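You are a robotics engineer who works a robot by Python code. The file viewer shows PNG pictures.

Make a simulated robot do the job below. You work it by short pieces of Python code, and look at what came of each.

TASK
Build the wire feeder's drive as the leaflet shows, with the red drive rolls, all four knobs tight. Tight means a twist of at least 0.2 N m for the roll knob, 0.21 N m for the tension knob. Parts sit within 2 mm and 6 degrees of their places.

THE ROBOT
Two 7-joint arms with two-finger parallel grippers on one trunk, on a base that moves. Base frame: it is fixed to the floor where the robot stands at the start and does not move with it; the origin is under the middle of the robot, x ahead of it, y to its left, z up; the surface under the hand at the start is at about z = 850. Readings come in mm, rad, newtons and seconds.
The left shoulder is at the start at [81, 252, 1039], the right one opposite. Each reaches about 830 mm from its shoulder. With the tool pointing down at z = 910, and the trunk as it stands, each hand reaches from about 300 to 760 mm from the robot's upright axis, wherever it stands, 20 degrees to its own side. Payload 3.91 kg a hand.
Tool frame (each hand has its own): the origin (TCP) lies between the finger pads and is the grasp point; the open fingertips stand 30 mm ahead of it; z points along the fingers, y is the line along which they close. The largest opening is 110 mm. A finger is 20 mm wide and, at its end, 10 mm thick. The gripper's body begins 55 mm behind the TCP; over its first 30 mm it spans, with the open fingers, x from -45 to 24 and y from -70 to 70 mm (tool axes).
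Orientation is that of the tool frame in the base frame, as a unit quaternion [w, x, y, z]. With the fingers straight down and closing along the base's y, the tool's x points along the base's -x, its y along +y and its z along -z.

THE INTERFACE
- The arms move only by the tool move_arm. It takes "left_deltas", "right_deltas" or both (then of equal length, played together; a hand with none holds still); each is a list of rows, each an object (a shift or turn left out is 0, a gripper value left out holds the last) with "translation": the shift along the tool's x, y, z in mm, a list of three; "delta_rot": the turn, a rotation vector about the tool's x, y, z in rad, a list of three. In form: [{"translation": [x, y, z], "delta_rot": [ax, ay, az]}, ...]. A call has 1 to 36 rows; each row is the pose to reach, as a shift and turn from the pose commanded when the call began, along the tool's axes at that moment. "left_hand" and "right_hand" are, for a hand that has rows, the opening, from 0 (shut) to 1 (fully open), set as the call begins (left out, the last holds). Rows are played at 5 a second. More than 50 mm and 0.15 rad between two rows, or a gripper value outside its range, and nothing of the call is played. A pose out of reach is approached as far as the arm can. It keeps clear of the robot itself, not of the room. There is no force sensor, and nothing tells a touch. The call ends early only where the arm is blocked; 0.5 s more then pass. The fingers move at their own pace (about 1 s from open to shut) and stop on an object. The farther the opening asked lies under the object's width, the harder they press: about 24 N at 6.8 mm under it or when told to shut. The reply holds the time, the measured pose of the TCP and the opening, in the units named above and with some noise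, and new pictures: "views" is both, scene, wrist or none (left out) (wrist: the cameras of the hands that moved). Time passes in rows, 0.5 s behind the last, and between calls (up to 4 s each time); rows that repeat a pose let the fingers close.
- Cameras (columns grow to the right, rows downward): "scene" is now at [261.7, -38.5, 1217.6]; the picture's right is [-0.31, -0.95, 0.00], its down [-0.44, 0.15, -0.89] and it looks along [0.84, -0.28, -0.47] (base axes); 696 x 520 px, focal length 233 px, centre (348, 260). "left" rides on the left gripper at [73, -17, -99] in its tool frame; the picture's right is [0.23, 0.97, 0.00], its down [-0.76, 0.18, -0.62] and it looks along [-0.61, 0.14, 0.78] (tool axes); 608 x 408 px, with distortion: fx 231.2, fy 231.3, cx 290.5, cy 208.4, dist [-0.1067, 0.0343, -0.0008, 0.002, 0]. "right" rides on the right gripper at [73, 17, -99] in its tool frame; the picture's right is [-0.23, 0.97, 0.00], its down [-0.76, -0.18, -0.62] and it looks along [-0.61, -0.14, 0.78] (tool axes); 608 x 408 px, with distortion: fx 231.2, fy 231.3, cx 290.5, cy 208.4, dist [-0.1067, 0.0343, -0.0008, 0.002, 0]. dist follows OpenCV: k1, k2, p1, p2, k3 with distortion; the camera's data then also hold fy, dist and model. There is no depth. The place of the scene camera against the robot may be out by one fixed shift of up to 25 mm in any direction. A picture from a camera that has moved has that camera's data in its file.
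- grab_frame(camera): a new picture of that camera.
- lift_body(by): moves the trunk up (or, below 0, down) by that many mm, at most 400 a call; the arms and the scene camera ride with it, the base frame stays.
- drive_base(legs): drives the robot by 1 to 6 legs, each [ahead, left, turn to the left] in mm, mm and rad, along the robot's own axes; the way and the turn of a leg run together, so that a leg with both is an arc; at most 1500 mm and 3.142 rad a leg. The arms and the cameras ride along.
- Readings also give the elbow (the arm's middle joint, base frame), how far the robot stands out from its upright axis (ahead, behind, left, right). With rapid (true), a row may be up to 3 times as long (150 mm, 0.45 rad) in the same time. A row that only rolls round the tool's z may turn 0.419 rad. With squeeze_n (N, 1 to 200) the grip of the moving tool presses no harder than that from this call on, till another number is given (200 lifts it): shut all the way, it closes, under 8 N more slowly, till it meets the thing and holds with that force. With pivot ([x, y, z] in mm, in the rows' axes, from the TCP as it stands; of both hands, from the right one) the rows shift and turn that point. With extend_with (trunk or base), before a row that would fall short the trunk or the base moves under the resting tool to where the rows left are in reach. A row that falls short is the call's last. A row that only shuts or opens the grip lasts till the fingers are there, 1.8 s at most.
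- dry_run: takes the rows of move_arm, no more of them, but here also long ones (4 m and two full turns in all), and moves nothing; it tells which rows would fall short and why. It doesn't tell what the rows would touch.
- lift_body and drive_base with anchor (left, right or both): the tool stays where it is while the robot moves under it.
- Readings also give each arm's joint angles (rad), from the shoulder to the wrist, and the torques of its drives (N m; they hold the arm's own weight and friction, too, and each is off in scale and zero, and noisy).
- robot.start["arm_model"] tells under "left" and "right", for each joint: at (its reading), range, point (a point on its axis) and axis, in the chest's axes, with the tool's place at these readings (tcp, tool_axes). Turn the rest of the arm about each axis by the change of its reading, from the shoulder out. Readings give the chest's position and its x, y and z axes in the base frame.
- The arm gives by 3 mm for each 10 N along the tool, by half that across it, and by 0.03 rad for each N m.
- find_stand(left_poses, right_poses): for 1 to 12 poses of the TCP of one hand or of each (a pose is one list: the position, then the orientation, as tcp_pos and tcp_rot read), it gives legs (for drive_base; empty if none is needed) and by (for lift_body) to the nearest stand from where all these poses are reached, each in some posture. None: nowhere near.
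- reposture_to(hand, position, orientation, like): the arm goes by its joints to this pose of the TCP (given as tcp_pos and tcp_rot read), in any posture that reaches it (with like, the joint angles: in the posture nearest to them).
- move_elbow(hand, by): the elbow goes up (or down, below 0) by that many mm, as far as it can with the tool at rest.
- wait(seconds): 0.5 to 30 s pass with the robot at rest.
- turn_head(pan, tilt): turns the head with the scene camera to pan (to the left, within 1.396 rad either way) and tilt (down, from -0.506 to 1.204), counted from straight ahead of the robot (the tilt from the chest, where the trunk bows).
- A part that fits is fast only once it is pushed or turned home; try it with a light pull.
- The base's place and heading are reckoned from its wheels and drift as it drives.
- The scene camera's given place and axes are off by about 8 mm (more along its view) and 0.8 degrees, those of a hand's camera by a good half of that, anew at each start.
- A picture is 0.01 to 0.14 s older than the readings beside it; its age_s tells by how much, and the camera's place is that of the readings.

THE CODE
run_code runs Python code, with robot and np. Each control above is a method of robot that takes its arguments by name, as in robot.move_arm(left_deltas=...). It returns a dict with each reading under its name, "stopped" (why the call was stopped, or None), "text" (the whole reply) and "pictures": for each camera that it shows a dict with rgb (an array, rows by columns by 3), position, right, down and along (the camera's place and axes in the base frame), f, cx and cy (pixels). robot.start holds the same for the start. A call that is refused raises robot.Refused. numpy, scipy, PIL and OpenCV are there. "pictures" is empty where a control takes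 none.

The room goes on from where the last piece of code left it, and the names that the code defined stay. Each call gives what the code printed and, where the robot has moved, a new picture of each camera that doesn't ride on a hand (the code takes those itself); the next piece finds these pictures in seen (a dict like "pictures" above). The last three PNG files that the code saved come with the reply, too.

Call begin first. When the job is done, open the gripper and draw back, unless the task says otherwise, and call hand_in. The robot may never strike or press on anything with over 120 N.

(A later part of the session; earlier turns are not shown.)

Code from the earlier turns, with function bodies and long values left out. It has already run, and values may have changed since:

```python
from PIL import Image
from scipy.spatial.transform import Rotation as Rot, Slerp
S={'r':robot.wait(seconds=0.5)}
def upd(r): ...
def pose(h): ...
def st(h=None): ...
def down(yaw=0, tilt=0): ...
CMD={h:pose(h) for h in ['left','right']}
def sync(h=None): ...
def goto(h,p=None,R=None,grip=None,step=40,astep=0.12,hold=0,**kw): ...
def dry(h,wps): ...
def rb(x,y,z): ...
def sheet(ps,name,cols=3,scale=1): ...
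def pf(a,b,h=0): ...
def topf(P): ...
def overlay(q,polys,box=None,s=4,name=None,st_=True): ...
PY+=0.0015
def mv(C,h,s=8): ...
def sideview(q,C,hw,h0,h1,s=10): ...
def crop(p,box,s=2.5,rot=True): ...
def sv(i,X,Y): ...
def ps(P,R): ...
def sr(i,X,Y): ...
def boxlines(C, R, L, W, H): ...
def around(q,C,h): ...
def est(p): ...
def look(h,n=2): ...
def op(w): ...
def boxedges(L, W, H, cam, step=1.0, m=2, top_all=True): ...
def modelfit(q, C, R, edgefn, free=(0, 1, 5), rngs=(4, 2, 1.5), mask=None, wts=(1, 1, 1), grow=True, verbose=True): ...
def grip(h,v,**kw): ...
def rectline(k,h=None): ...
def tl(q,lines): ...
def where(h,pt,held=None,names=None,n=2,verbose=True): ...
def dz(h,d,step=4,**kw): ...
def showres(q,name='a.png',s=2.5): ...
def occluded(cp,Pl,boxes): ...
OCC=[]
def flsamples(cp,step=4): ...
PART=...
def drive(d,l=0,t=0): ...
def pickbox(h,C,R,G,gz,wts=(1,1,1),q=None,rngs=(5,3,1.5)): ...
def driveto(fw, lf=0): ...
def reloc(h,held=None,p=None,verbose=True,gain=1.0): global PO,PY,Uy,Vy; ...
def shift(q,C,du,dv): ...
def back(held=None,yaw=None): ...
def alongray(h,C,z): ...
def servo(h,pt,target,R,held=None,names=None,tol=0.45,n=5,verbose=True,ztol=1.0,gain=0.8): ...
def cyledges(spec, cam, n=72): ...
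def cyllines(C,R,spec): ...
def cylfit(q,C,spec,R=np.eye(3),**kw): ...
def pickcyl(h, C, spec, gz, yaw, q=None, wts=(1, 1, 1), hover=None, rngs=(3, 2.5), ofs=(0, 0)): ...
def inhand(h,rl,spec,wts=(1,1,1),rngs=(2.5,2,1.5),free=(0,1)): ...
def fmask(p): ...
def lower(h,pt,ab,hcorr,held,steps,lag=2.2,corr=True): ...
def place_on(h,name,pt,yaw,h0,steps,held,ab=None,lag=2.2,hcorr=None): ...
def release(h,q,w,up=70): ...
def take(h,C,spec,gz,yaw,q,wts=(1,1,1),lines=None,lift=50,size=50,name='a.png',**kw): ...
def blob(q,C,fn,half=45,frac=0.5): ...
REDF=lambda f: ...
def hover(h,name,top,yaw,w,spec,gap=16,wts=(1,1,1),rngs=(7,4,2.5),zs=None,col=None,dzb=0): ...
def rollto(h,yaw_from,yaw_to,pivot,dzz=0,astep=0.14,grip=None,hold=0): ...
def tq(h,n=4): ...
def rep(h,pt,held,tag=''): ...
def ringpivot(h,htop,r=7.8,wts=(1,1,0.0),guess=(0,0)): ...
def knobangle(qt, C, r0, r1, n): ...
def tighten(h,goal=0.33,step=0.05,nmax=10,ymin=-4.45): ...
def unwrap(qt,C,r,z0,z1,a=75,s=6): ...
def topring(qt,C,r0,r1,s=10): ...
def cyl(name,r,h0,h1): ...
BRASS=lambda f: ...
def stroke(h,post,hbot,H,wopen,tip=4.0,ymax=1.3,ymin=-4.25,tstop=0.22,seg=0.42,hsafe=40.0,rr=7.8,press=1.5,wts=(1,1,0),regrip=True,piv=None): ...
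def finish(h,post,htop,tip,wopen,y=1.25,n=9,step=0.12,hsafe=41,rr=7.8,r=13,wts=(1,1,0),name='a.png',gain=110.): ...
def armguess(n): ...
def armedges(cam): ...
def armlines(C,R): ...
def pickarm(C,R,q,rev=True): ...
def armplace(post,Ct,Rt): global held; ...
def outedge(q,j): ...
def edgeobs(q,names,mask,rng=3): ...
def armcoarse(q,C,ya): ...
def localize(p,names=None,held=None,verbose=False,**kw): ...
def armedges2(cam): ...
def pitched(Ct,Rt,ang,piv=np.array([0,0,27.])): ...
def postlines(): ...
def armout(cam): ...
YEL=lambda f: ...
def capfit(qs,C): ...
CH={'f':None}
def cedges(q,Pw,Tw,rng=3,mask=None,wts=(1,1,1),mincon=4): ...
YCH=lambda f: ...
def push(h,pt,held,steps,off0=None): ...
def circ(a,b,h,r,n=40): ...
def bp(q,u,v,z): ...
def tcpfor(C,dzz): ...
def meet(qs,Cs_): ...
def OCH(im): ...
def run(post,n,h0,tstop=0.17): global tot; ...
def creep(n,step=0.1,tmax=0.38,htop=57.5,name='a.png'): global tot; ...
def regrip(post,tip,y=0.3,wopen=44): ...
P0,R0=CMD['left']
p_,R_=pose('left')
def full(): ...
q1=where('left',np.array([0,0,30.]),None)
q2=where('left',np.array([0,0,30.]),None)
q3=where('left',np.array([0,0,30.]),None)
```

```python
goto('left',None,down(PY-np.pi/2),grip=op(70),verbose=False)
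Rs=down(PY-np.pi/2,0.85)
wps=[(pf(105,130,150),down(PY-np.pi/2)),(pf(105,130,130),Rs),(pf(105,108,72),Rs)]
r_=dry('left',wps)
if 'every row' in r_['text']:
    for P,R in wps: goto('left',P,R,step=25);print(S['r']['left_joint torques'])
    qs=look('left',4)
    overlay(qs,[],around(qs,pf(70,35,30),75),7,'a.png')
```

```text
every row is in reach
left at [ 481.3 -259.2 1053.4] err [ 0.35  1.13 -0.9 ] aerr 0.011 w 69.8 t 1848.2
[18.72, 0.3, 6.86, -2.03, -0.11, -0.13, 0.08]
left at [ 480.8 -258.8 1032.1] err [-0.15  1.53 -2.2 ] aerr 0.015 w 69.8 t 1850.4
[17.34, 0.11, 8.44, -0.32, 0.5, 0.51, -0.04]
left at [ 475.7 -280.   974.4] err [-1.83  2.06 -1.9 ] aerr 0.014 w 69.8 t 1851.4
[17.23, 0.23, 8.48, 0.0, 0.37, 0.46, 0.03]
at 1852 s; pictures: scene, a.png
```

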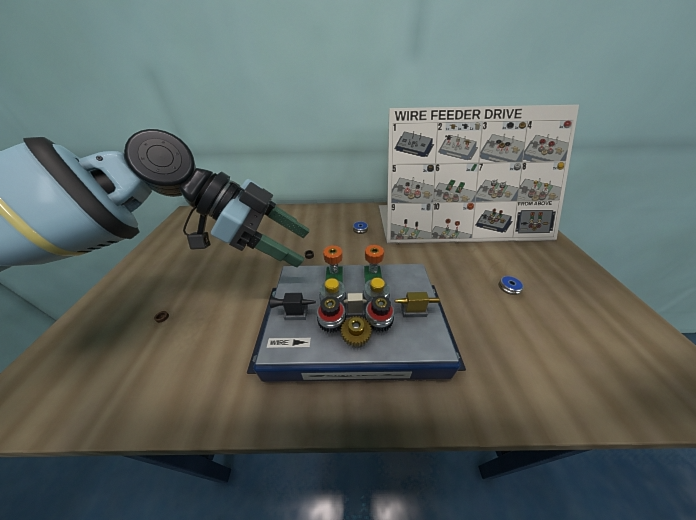

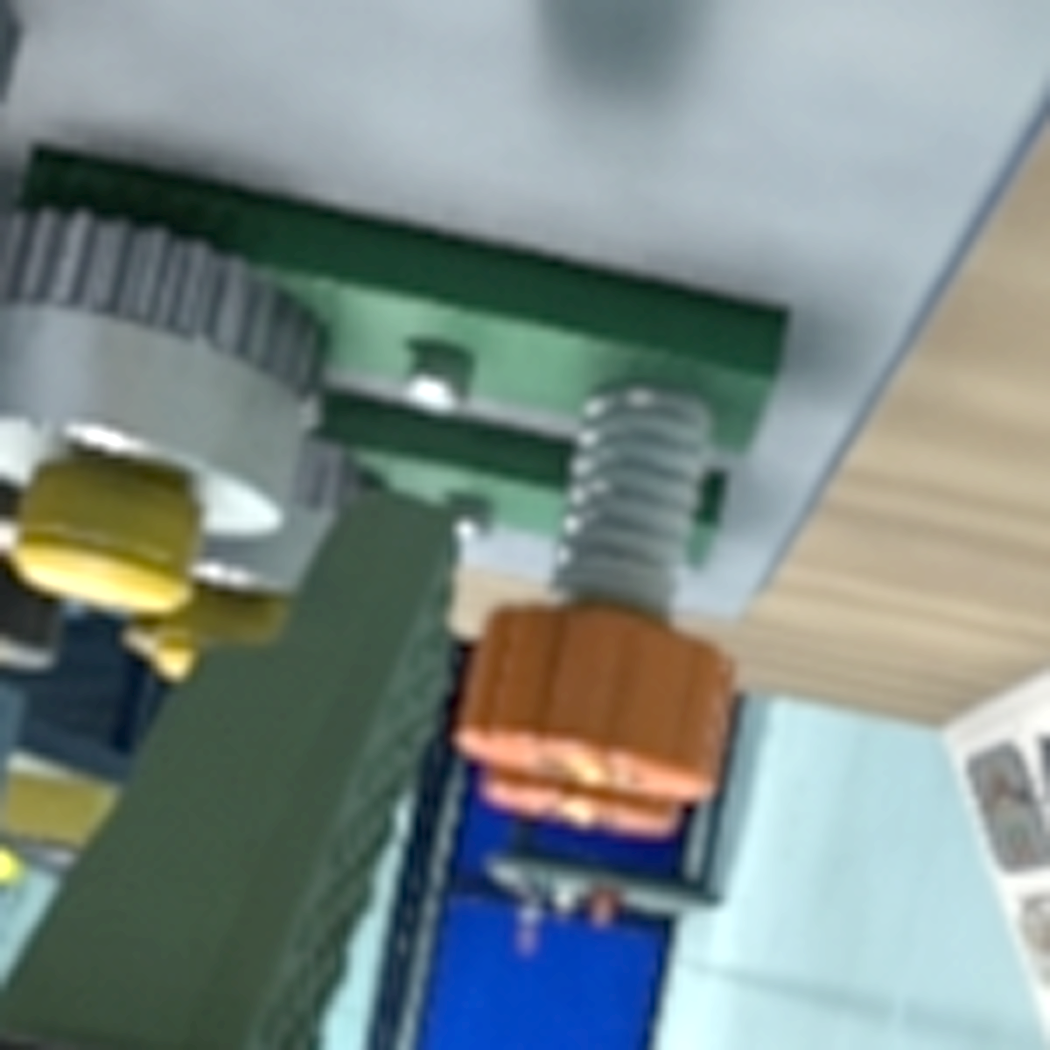

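```python
goto('left',pf(105,140,135),Rs,step=25,verbose=False)
goto('left',pf(60,170,170),down(PY-np.pi/2),verbose=False)
goto('left',rb(430,300,1080),down(PY),grip=1.0)
grip('right',1.0)
r_=robot.wait(seconds=2);upd(r_);st()
p=robot.grab_frame(camera='scene')['pictures']['scene'];p0=robot.start['pictures']['scene']
sheet([Image.fromarray(np.asarray(k['rgb']).astype(np.uint8)) for k in (p0,p)],'b.png',2)
Image.fromarray(np.asarray(p['rgb']).astype(np.uint8)[90:400,130:600]).resize((1880,1240),Image.LANCZOS).save('a.png')
for nm,(u,v) in {'ring1':(161,316),'ring2':(309,254),'blue1':(360,227),'blue2':(511,285)}.items(): print(nm,PART.get(nm))
```

```text
left at [ 365.4  -81.6 1078.1] err [-3.08  0.05 -1.9 ] aerr 0.011 w 109.8 t 1858.0
right at [ 192.2 -683.6 1071.7] err [ 0.2  0.5 -0.5] aerr 0.000 w 110.0 t 1858.7
left [365.7, -81.9, 1078.2] [0.001, 0.075, 0.997, -0.001] w 109.8 q [2.786, 1.019, -1.667, 1.927, 2.049, -1.866, 0.981] elb [220.5, 171.9, 1165.9]
right [192.2, -683.6, 1071.7] [-0.002, 0.075, 0.997, 0.004] w 110.0 q [2.62, 1.213, -1.361, 2.145, 2.107, -2.0, 1.052] elb [2.6, -882.6, 1116.4]
t 1860.7 base [-106.2, -304.1, -0.171] stopped None
ring1 [ 33.04 353.92 -49.3 ]
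ring2 [201.99 100.5  -47.3 ]
blue1 [307.39 -24.44 -41.79]
blue2 [  92.63 -313.7   -40.1 ]
at 1861 s; pictures: scene, b.png, a.png
```

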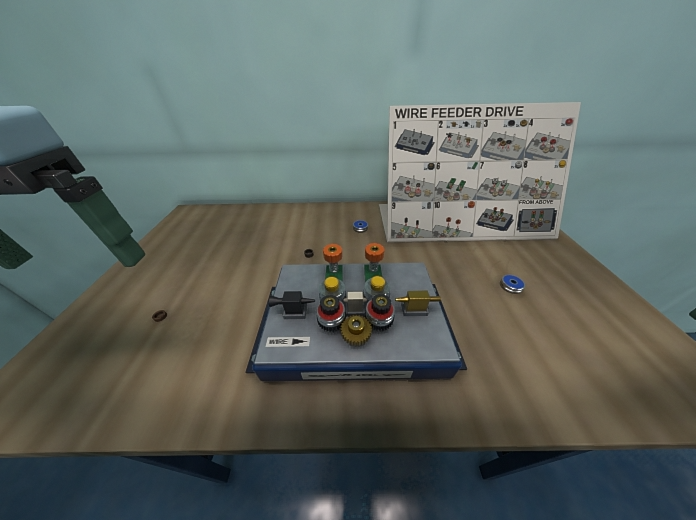

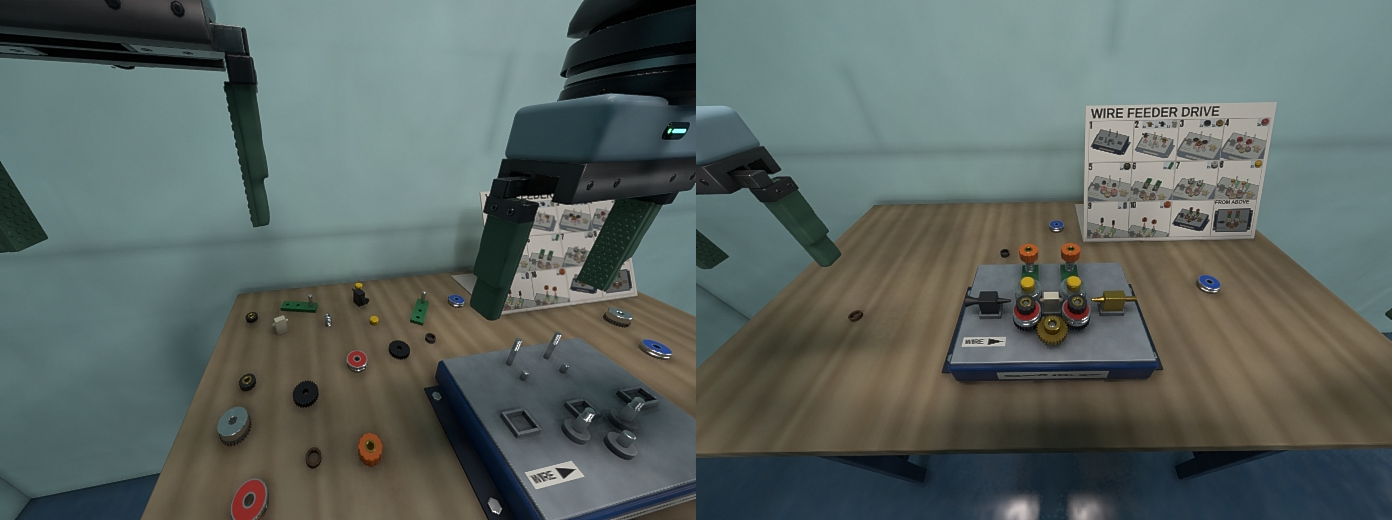

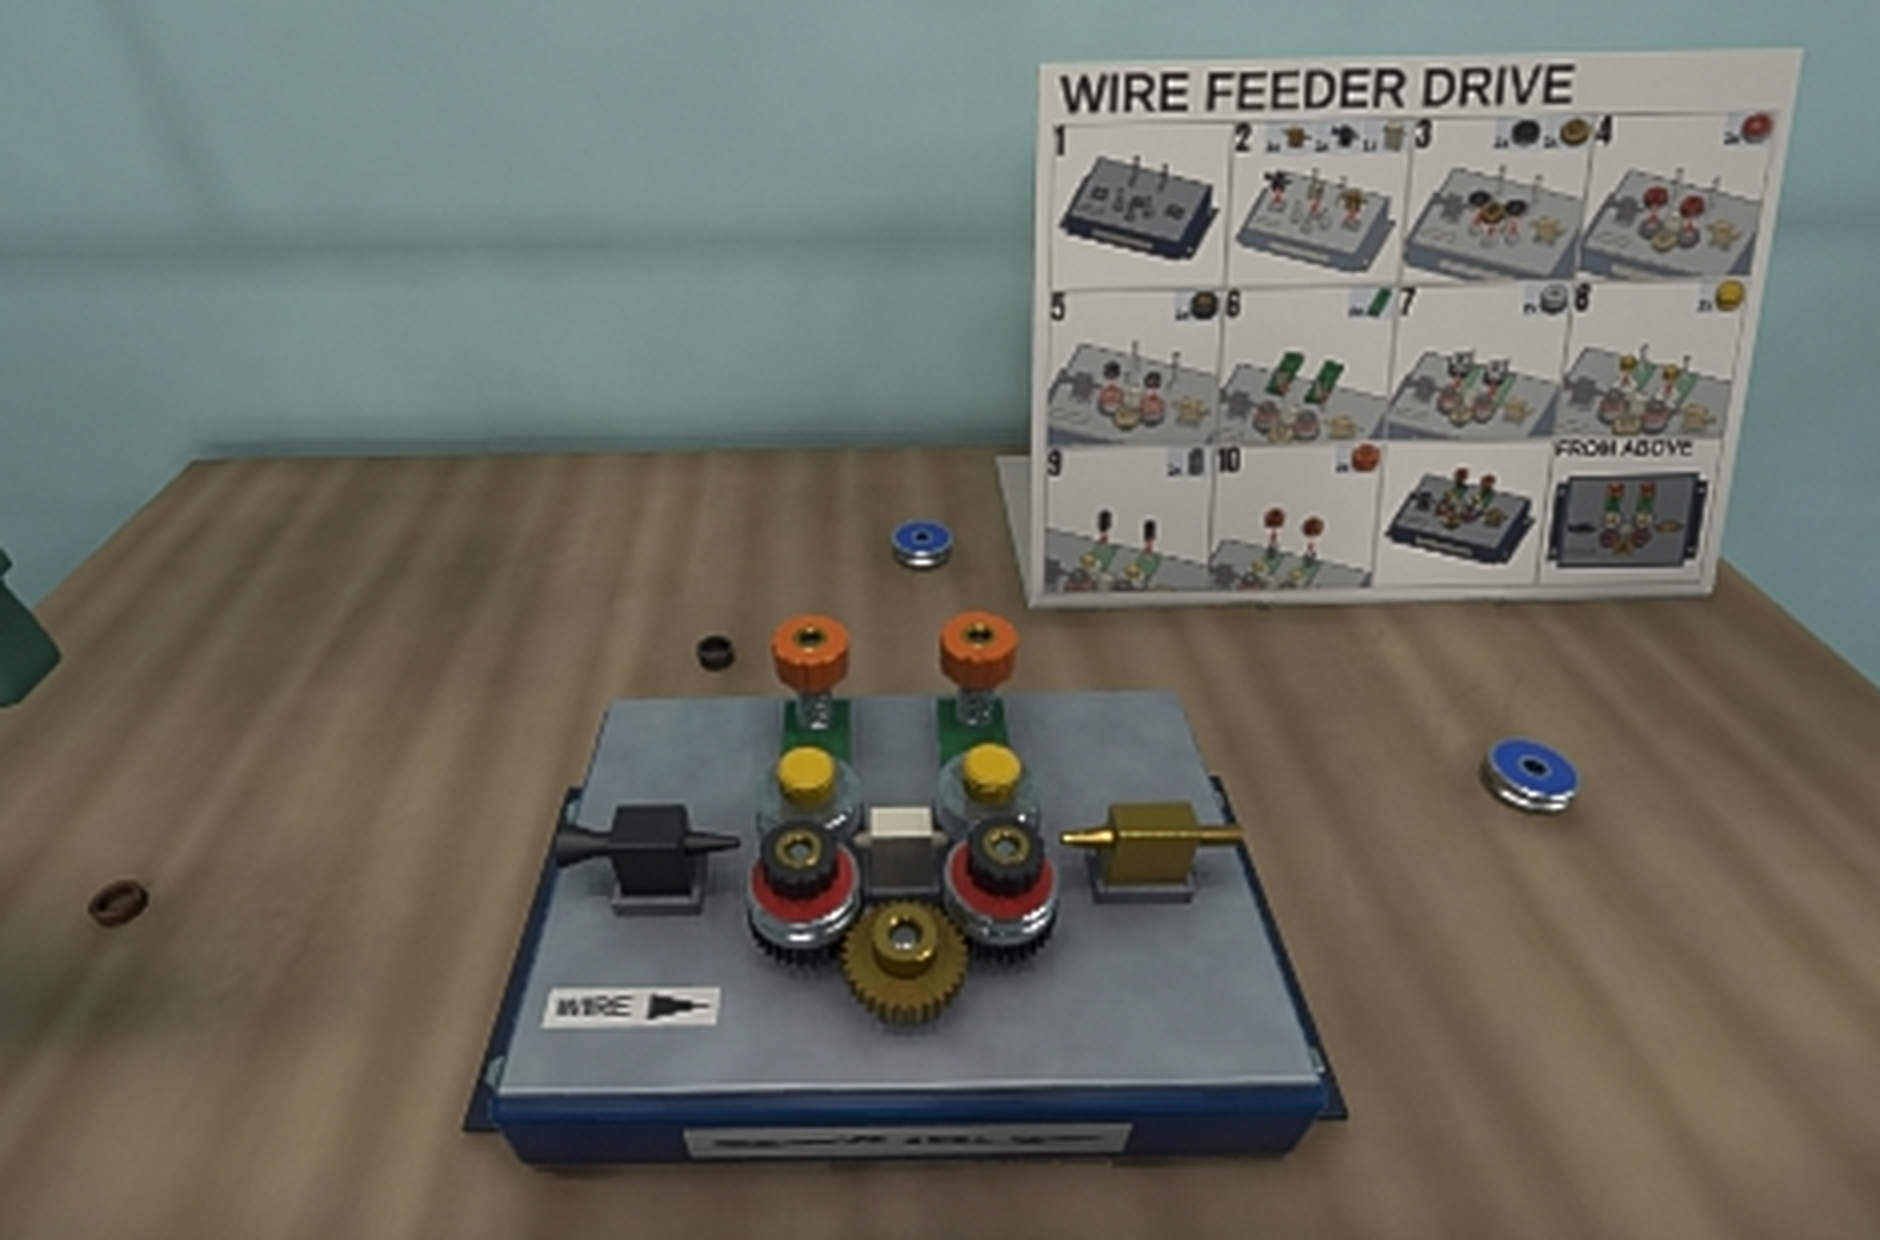

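```python
for nm,(U,V) in {'ring1':(118,901),'ring2':(716,651),'blue1':(921,538),'blue2':(1533,766)}.items():
    u,v=130+U/4-0.5,90+V/4-0.5;P=pf(*PART[nm])
    d=np.array(p['along'])+np.array(p['right'])*(u-p['cx'])/p['f']+np.array(p['down'])*(v-p['cy'])/p['f']
    o=np.array(p['position']);X=o+d*(P[2]-o[2])/d[2];print(nm,np.round(topf(X)[:2]-np.array(PART[nm][:2]),1))
```

```text
ring1 [-16.8 -38.3]
ring2 [-27.9 -24.1]
blue1 [-32.8 -17.7]
blue2 [-15.6 -10.6]
at 1861 s; pictures: none, as the robot has not moved
```

```python
def spot(h,nm,dx=25,z=1010):
    P=pf(*PART[nm]);goto(h,[P[0]+dx,P[1],z],down(PY),verbose=False);k=look(h,2)
    return overlay(k,[np.array([P+[12*np.cos(t),12*np.sin(t),0] for t in np.linspace(0,2*np.pi,30)])],around(k,P,40),5)
ims=[overlay(q2,[np.array([pf(*PART[nm])+[12*np.cos(t),12*np.sin(t),0] for t in np.linspace(0,2*np.pi,30)])],around(q2,pf(*PART[nm]),40),5) for nm in('ring2','blue1')]
ims.append(spot('left','ring1'));goto('left',rb(430,300,1080),down(PY),verbose=False)
sync('right');Pr=CMD['right'][0].copy();Rr=CMD['right'][1].copy()
ims.append(spot('right','blue2',dx=-40,z=1040));goto('right',Pr,Rr,verbose=False)
sheet(ims,'a.png',4);st()
```

```text
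left [367.2, -81.6, 1079.2] [0.001, 0.075, 0.997, 0.001] w 109.8 q [2.791, 1.019, -1.669, 1.923, 2.053, -1.868, 0.979] elb [218.4, 169.4, 1166.5]
right [191.2, -685.7, 1070.0] [0.001, 0.076, 0.997, 0.002] w 110.0 q [2.646, 1.22, -1.393, 2.147, 2.105, -1.99, 1.042] elb [1.2, -884.3, 1119.9]
t 1867.9 base [-106.3, -304.1, -0.169] stopped None
at 1868 s; pictures: scene, a.png
```

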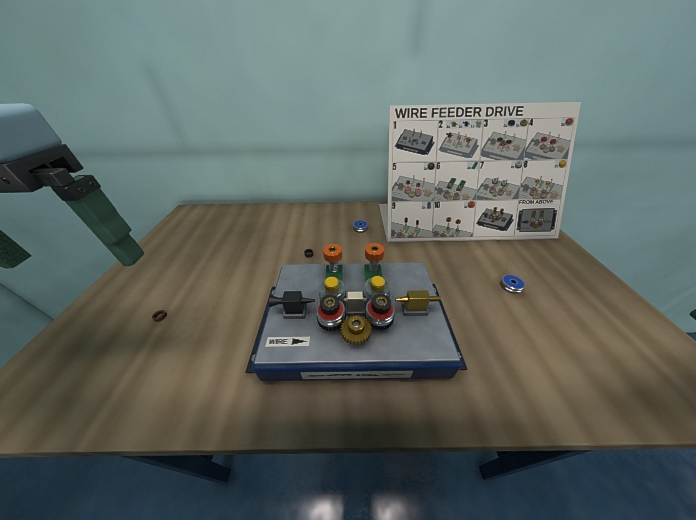

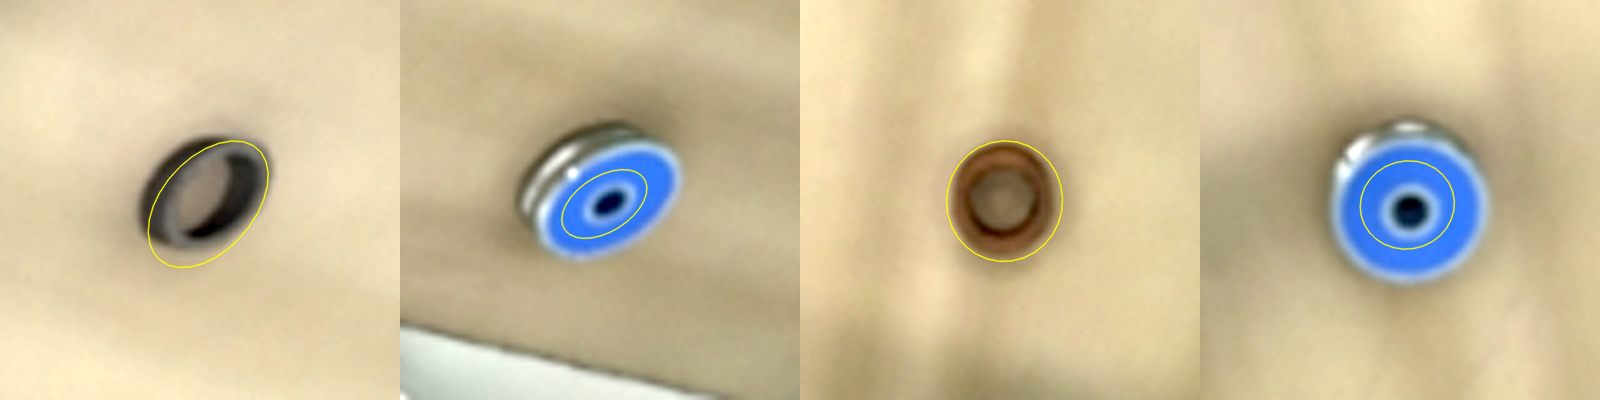

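Request:
hand_in()

```text
Handed in.
```

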